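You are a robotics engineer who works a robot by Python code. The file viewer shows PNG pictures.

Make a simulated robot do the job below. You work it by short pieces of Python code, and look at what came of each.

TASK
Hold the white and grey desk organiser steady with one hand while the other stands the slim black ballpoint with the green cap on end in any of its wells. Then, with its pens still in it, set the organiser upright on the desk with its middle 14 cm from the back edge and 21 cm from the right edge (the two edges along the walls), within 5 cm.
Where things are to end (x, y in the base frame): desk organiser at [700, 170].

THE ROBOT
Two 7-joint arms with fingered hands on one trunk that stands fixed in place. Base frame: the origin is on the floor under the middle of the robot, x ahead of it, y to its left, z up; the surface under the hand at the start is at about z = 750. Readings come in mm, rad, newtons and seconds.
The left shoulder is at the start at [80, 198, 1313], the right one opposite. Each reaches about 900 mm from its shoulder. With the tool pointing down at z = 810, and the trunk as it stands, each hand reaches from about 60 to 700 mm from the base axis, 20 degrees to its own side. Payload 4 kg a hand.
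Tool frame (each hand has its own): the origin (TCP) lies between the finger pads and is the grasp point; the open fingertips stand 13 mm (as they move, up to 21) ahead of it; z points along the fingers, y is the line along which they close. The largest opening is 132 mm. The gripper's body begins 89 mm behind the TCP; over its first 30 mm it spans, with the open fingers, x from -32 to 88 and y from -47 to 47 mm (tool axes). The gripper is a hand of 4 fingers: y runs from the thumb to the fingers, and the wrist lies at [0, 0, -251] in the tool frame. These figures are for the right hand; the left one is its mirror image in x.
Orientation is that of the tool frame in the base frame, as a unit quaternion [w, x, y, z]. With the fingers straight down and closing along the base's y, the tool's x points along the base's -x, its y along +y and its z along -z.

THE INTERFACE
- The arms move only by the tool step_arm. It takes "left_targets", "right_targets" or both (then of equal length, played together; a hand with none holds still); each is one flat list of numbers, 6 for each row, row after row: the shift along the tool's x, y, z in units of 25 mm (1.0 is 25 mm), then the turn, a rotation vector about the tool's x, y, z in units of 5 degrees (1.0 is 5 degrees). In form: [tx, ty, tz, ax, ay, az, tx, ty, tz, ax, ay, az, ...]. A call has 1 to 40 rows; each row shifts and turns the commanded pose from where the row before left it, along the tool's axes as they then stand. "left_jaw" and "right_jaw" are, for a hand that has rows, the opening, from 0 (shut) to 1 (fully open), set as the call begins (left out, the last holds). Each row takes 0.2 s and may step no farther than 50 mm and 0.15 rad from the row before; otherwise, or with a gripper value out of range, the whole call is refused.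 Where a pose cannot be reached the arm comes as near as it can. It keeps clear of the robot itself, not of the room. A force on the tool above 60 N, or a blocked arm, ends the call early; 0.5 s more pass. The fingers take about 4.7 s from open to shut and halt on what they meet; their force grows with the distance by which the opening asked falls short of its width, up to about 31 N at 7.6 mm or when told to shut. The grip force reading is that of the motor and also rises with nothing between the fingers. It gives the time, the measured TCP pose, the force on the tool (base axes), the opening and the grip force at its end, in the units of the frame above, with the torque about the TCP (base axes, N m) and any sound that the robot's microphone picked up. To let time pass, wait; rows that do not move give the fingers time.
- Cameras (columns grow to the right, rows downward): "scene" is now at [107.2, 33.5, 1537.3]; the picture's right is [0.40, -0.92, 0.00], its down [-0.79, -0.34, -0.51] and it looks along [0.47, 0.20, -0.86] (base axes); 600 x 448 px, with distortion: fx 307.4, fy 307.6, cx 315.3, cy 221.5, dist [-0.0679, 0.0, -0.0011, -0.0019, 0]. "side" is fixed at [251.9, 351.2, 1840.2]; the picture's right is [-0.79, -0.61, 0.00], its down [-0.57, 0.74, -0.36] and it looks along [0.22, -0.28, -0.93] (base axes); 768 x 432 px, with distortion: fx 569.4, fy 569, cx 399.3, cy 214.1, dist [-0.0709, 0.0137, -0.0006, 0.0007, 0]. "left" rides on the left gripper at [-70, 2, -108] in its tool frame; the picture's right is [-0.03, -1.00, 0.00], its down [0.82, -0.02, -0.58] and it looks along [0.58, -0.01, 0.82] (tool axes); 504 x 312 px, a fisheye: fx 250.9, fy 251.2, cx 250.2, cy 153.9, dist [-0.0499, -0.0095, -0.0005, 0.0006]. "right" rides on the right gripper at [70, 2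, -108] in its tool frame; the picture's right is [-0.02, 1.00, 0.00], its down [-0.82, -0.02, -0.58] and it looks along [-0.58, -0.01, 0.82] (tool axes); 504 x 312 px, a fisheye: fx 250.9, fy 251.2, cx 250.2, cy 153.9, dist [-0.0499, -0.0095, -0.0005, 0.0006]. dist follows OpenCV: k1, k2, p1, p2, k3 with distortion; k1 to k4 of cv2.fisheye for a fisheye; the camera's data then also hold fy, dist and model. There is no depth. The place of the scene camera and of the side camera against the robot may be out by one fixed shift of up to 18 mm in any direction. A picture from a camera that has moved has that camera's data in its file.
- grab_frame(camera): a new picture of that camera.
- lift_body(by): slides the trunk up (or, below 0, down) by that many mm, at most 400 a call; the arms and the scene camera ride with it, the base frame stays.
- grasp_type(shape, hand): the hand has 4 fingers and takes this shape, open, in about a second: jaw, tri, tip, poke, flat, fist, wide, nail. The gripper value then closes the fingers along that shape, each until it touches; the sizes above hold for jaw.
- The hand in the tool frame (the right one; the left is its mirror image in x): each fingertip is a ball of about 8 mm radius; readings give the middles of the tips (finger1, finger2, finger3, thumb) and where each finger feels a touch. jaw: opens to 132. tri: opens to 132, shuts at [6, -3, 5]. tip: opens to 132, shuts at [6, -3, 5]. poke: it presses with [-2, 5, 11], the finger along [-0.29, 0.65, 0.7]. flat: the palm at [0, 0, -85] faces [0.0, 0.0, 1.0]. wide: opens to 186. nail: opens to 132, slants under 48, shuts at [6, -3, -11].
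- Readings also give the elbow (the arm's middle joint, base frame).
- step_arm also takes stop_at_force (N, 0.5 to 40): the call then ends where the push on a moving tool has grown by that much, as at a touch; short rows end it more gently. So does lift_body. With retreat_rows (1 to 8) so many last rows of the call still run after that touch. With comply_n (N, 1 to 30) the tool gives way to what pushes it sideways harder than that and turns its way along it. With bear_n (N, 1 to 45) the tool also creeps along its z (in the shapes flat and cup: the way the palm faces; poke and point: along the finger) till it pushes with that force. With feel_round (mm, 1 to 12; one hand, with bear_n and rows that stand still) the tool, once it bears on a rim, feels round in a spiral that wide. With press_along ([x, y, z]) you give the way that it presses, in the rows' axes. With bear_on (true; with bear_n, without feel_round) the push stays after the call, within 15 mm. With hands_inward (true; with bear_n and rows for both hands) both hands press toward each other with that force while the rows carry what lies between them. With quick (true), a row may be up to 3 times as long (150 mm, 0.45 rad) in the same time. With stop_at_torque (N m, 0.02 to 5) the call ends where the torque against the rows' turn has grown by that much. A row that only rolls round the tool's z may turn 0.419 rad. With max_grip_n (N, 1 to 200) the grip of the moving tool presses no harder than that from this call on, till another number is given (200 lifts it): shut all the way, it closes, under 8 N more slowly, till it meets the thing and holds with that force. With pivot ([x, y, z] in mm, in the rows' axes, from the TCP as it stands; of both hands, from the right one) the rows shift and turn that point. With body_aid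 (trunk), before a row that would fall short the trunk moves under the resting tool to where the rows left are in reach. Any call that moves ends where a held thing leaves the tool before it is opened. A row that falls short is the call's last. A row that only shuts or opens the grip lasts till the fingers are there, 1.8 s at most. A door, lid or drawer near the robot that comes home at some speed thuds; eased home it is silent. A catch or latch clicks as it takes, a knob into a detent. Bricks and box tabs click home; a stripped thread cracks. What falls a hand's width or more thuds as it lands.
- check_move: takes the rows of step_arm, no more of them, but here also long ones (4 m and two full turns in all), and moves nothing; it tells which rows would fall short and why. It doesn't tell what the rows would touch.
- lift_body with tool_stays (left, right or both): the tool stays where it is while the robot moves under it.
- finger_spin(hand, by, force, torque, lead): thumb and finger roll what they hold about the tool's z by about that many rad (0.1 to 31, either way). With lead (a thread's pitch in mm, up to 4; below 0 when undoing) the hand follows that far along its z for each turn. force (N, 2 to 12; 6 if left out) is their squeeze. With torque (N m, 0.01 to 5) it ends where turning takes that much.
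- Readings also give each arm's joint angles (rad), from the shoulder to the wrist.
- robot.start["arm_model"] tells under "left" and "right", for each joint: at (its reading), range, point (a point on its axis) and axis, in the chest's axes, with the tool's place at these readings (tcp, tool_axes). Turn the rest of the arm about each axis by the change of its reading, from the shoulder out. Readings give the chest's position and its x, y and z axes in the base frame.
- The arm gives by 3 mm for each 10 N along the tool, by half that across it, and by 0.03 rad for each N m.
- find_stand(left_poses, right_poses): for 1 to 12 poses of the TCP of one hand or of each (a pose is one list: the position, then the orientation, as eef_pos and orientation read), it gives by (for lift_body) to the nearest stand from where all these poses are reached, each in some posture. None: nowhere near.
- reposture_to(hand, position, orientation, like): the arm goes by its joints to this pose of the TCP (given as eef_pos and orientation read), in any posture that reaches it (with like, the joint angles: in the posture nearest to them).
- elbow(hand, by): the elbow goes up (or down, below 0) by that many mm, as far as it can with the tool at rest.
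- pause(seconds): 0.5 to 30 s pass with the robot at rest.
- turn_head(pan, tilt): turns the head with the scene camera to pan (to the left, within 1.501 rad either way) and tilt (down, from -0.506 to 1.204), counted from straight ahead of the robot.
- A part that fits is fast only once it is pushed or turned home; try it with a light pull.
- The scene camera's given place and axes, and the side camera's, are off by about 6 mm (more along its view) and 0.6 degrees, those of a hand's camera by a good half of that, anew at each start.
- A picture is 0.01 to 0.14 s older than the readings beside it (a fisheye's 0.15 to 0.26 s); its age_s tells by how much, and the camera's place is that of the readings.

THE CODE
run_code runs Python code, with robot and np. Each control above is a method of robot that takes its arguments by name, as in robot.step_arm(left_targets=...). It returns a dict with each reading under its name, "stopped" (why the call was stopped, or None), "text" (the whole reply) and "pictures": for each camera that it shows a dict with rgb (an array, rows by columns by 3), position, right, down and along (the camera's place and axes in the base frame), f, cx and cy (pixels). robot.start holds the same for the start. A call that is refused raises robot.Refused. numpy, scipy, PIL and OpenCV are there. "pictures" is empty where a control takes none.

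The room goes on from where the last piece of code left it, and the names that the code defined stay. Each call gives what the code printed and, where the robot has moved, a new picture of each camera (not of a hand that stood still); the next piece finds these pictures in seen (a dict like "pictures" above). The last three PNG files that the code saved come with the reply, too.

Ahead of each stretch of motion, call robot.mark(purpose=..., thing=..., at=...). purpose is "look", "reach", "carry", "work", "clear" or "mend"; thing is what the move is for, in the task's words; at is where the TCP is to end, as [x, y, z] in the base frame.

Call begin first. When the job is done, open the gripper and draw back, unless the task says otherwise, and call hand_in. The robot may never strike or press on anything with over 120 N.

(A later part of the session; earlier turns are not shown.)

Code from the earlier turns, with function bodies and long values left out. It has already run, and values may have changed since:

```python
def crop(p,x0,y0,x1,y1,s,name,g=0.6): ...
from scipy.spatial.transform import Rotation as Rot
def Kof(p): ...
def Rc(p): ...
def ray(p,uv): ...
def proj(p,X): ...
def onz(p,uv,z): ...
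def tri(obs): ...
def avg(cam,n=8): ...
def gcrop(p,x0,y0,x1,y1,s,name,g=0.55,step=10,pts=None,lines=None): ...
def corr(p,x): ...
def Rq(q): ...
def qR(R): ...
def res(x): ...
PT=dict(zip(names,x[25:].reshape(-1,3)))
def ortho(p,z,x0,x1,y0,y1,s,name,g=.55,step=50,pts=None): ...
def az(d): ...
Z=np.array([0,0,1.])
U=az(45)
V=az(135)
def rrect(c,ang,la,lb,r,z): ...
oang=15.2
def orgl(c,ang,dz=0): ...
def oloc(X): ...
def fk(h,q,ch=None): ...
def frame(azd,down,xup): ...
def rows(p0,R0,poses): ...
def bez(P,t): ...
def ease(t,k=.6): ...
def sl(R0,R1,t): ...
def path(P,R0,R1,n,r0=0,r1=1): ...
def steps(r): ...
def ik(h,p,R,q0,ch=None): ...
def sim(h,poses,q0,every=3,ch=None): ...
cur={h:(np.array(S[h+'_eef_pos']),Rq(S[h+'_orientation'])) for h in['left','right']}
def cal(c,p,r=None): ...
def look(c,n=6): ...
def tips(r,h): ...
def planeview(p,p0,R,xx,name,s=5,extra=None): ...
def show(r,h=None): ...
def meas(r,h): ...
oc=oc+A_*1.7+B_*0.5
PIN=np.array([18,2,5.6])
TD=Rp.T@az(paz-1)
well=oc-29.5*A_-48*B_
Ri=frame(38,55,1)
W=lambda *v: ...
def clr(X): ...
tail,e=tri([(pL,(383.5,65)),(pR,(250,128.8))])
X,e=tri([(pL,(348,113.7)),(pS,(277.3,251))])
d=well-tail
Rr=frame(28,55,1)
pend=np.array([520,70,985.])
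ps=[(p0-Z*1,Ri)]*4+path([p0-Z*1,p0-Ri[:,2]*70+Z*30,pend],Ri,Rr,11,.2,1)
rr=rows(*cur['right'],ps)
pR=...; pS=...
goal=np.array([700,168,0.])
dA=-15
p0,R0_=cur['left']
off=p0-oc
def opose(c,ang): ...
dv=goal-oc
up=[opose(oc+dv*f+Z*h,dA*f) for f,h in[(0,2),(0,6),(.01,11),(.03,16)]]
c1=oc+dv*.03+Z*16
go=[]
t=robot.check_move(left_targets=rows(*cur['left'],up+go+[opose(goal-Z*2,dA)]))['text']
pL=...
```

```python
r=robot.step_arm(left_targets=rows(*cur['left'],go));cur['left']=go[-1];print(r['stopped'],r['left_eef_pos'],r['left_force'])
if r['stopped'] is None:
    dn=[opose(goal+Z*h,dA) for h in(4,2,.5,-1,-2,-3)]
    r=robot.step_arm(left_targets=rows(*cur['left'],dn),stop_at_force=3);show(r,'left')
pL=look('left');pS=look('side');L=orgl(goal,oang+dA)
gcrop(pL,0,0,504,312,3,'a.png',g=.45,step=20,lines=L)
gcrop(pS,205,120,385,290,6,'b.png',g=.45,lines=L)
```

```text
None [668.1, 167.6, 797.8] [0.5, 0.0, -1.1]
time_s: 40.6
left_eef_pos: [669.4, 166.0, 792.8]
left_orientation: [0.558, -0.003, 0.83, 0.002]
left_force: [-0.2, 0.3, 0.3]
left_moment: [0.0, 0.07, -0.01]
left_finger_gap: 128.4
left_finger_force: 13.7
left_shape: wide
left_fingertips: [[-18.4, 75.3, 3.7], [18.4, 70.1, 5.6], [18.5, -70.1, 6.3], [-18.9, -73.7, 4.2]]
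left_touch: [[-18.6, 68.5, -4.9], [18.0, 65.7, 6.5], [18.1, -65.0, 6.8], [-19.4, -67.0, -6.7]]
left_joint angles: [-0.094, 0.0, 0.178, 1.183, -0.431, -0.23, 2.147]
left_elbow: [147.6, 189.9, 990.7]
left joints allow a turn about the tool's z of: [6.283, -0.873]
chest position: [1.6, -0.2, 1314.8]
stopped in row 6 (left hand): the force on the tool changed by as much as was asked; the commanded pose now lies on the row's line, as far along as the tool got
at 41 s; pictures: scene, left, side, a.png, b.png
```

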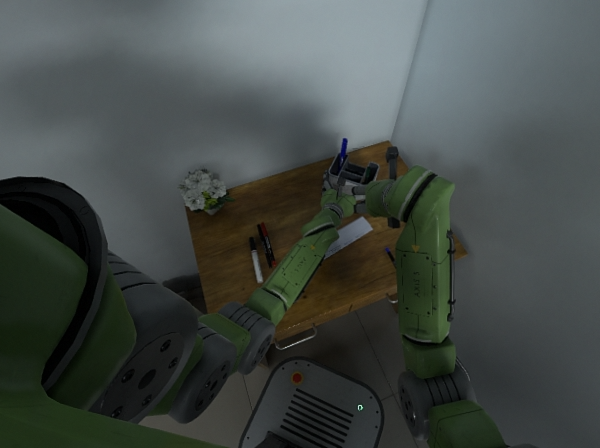

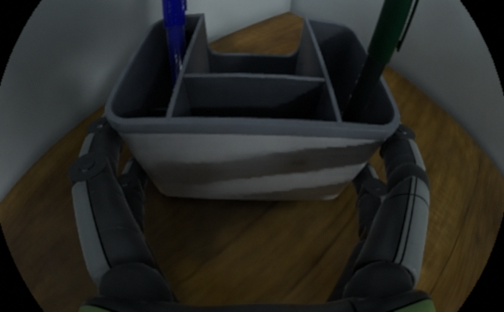

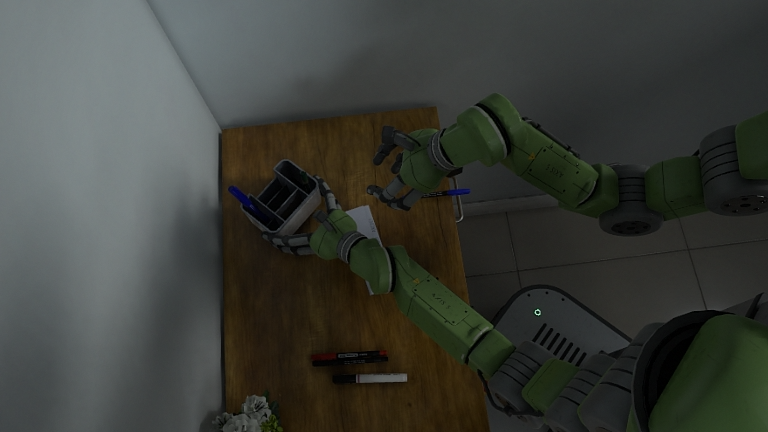

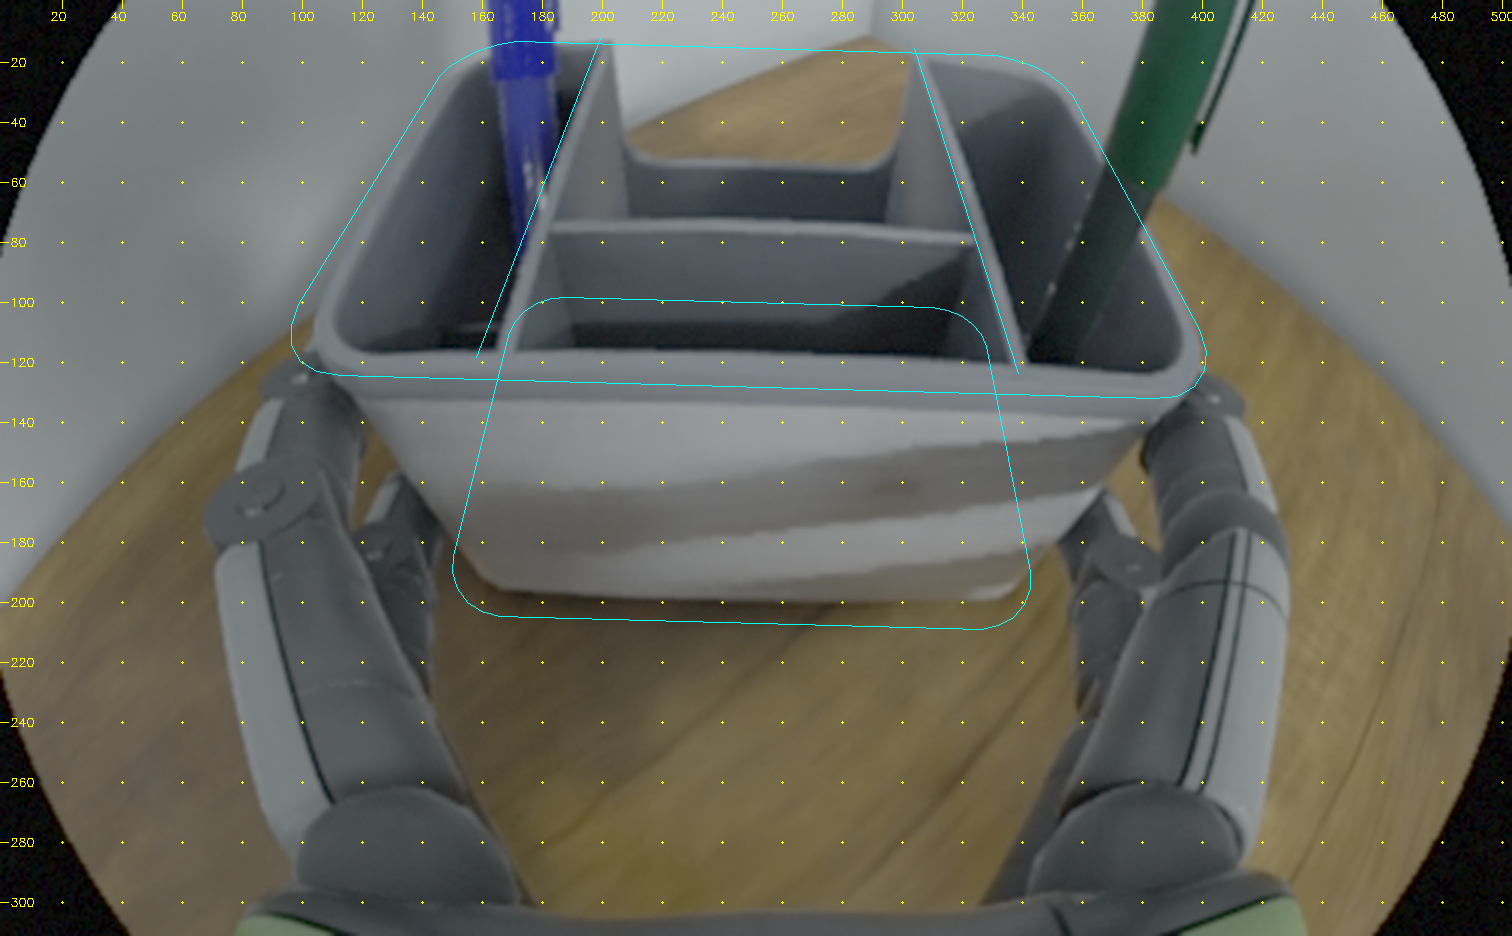

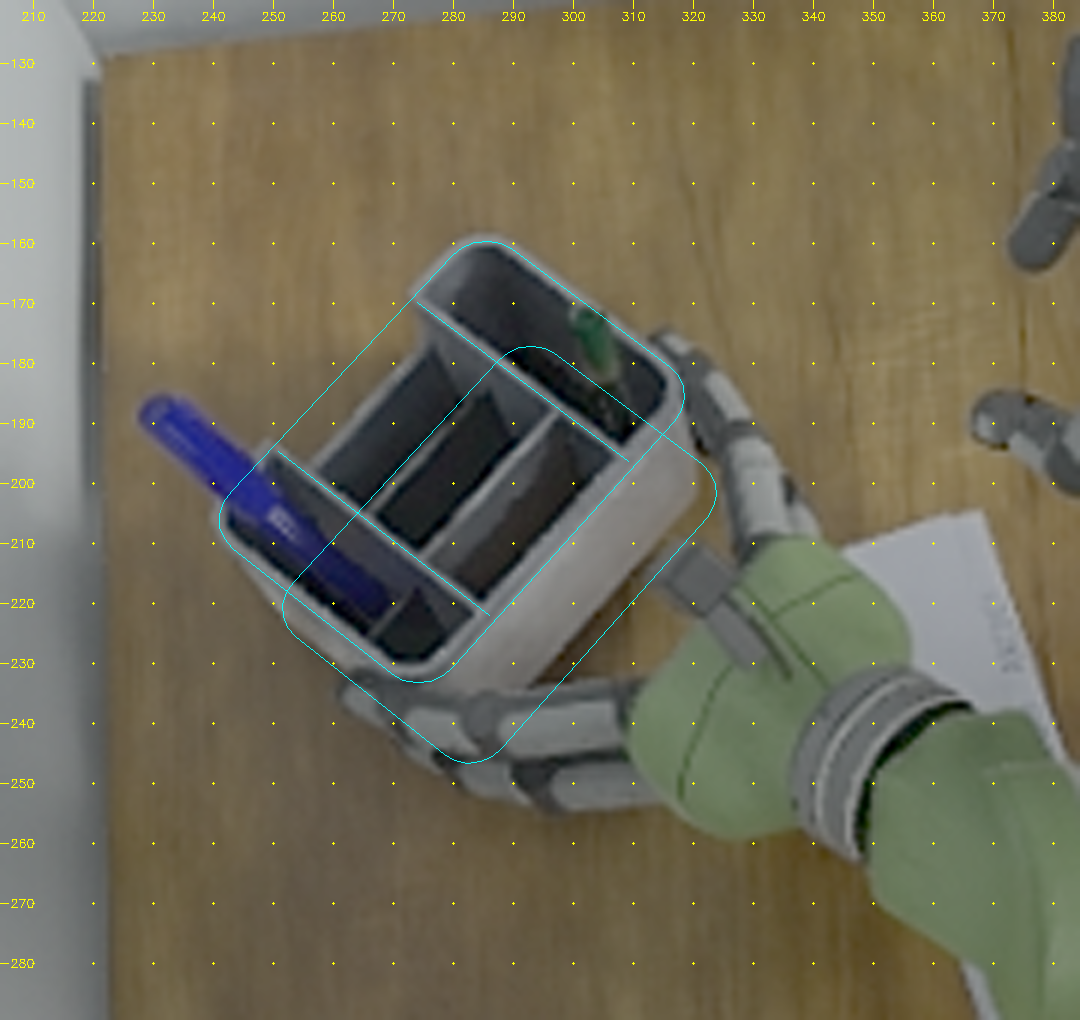

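```python
p0,R0_=opose(goal-Z*1,dA);pend=np.array([555,195,870.])
ps=[(p0,R0_)]*3+path([p0,p0-R0_[:,2]*50,p0-R0_[:,2]*90,pend],R0_,R0_,9)
rl=rows(p0,R0_,ps);t=robot.check_move(left_targets=rl)['text'];print(t)
if t.startswith('every'):
    robot.mark(purpose='clear',thing='desk organiser',at=pend.tolist())
    r=robot.step_arm(left_targets=rl,left_jaw=0.9);show(r)
pL=look('left');pS=look('side');pC=look('scene')
gcrop(pS,205,95,505,420,3,'a.png',g=.5,step=20,pts=[PT[k] for k in('pNL','pFL','pNR','pFR','bTail','bCap')],lines=L[:1])
gcrop(pL,100,0,404,200,4,'b.png',g=.45,lines=L[:1])
c=np.array([701.5,168,0]);print('from back',(PT['dBR']-c)@U,'from right',(c-PT['dBR'])@V)
```

```text
every row is in reach
left fingertips at the last pose, as now bent (base frame): [[565.0, 268.0, 888.0], [553.0, 264.0, 854.0], [554.0, 123.0, 853.0], [567.0, 119.0, 888.0]]
time_s: 44.6
left_eef_pos: [554.8, 192.3, 872.9]
left_orientation: [0.559, -0.003, 0.829, 0.002]
left_force: [0.1, -0.4, 0.1]
left_moment: [-0.03, -0.01, -0.01]
left_finger_gap: 168.4
left_finger_force: 0.1
left_shape: wide
left_fingertips: [[-17.8, 92.1, -6.5], [18.6, 91.6, -6.3], [18.1, -92.2, -5.9], [-18.2, -92.5, -7.2]]
left_joint angles: [-0.028, -0.529, 0.429, 1.686, 0.04, -0.464, 1.772]
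left_elbow: [15.0, 196.0, 1001.0]
right_eef_pos: [517.9, 65.8, 985.9]
right_orientation: [-0.075, 0.925, 0.231, 0.293]
right_force: [-0.3, 0.0, -0.3]
right_moment: [-0.01, -0.01, 0.0]
right_finger_gap: 36.5
right_finger_force: 0.0
right_shape: tip
right_fingertips: [[17.9, 25.6, 4.8], [-18.0, 26.6, 4.6], [-17.9, -26.0, 5.2], [18.3, -26.2, 5.5]]
right_joint angles: [-0.56, 0.066, 0.379, 1.871, 2.386, 2.103, -2.236]
right_elbow: [178.1, -136.4, 1011.9]
left joints allow a turn about the tool's z of: [4.712, -1.222]
chest position: [1.6, -0.0, 1314.3]
from back 135.89985260958545 from right 211.28777822966148
at 45 s; pictures: scene, left, side, a.png, b.png
```

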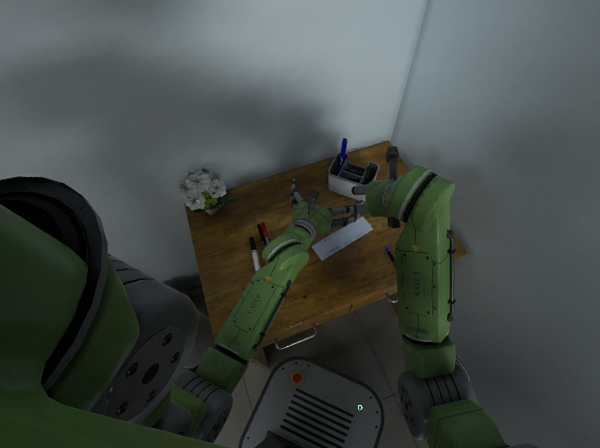

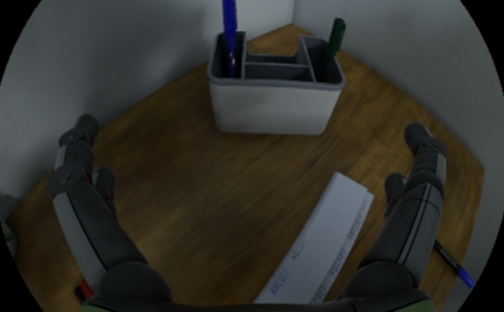

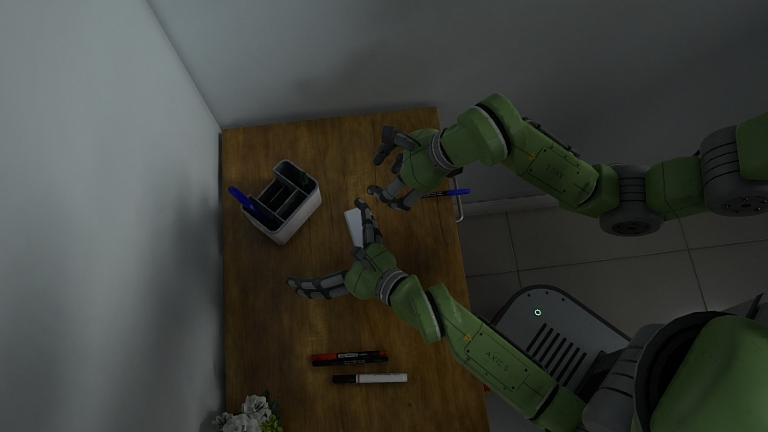

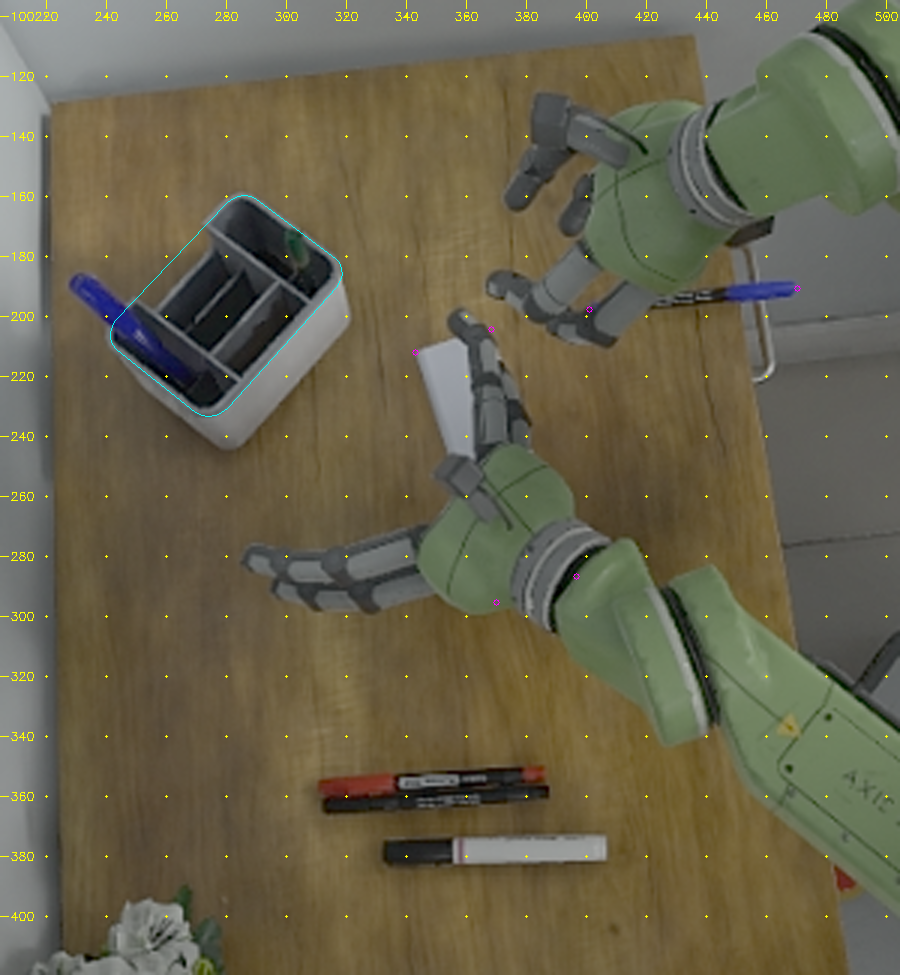

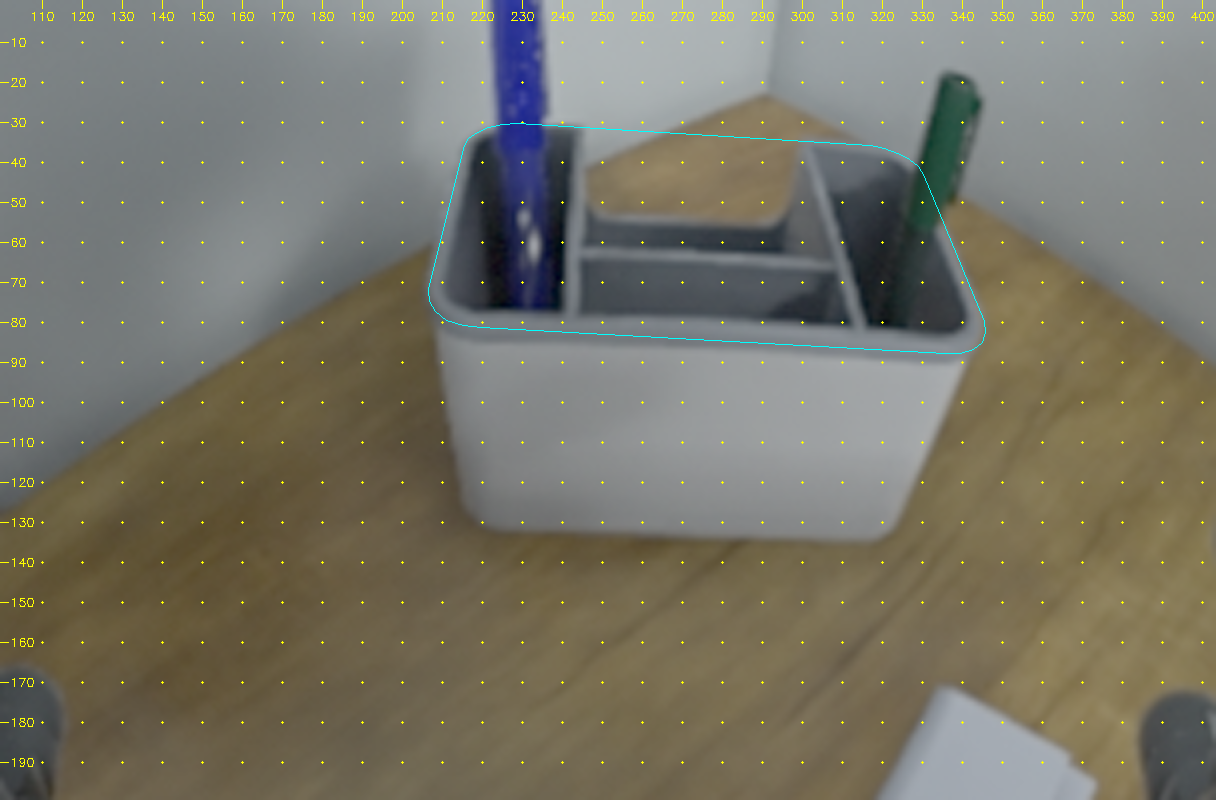

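Request:
hand_in()

```text
Handed in.
```

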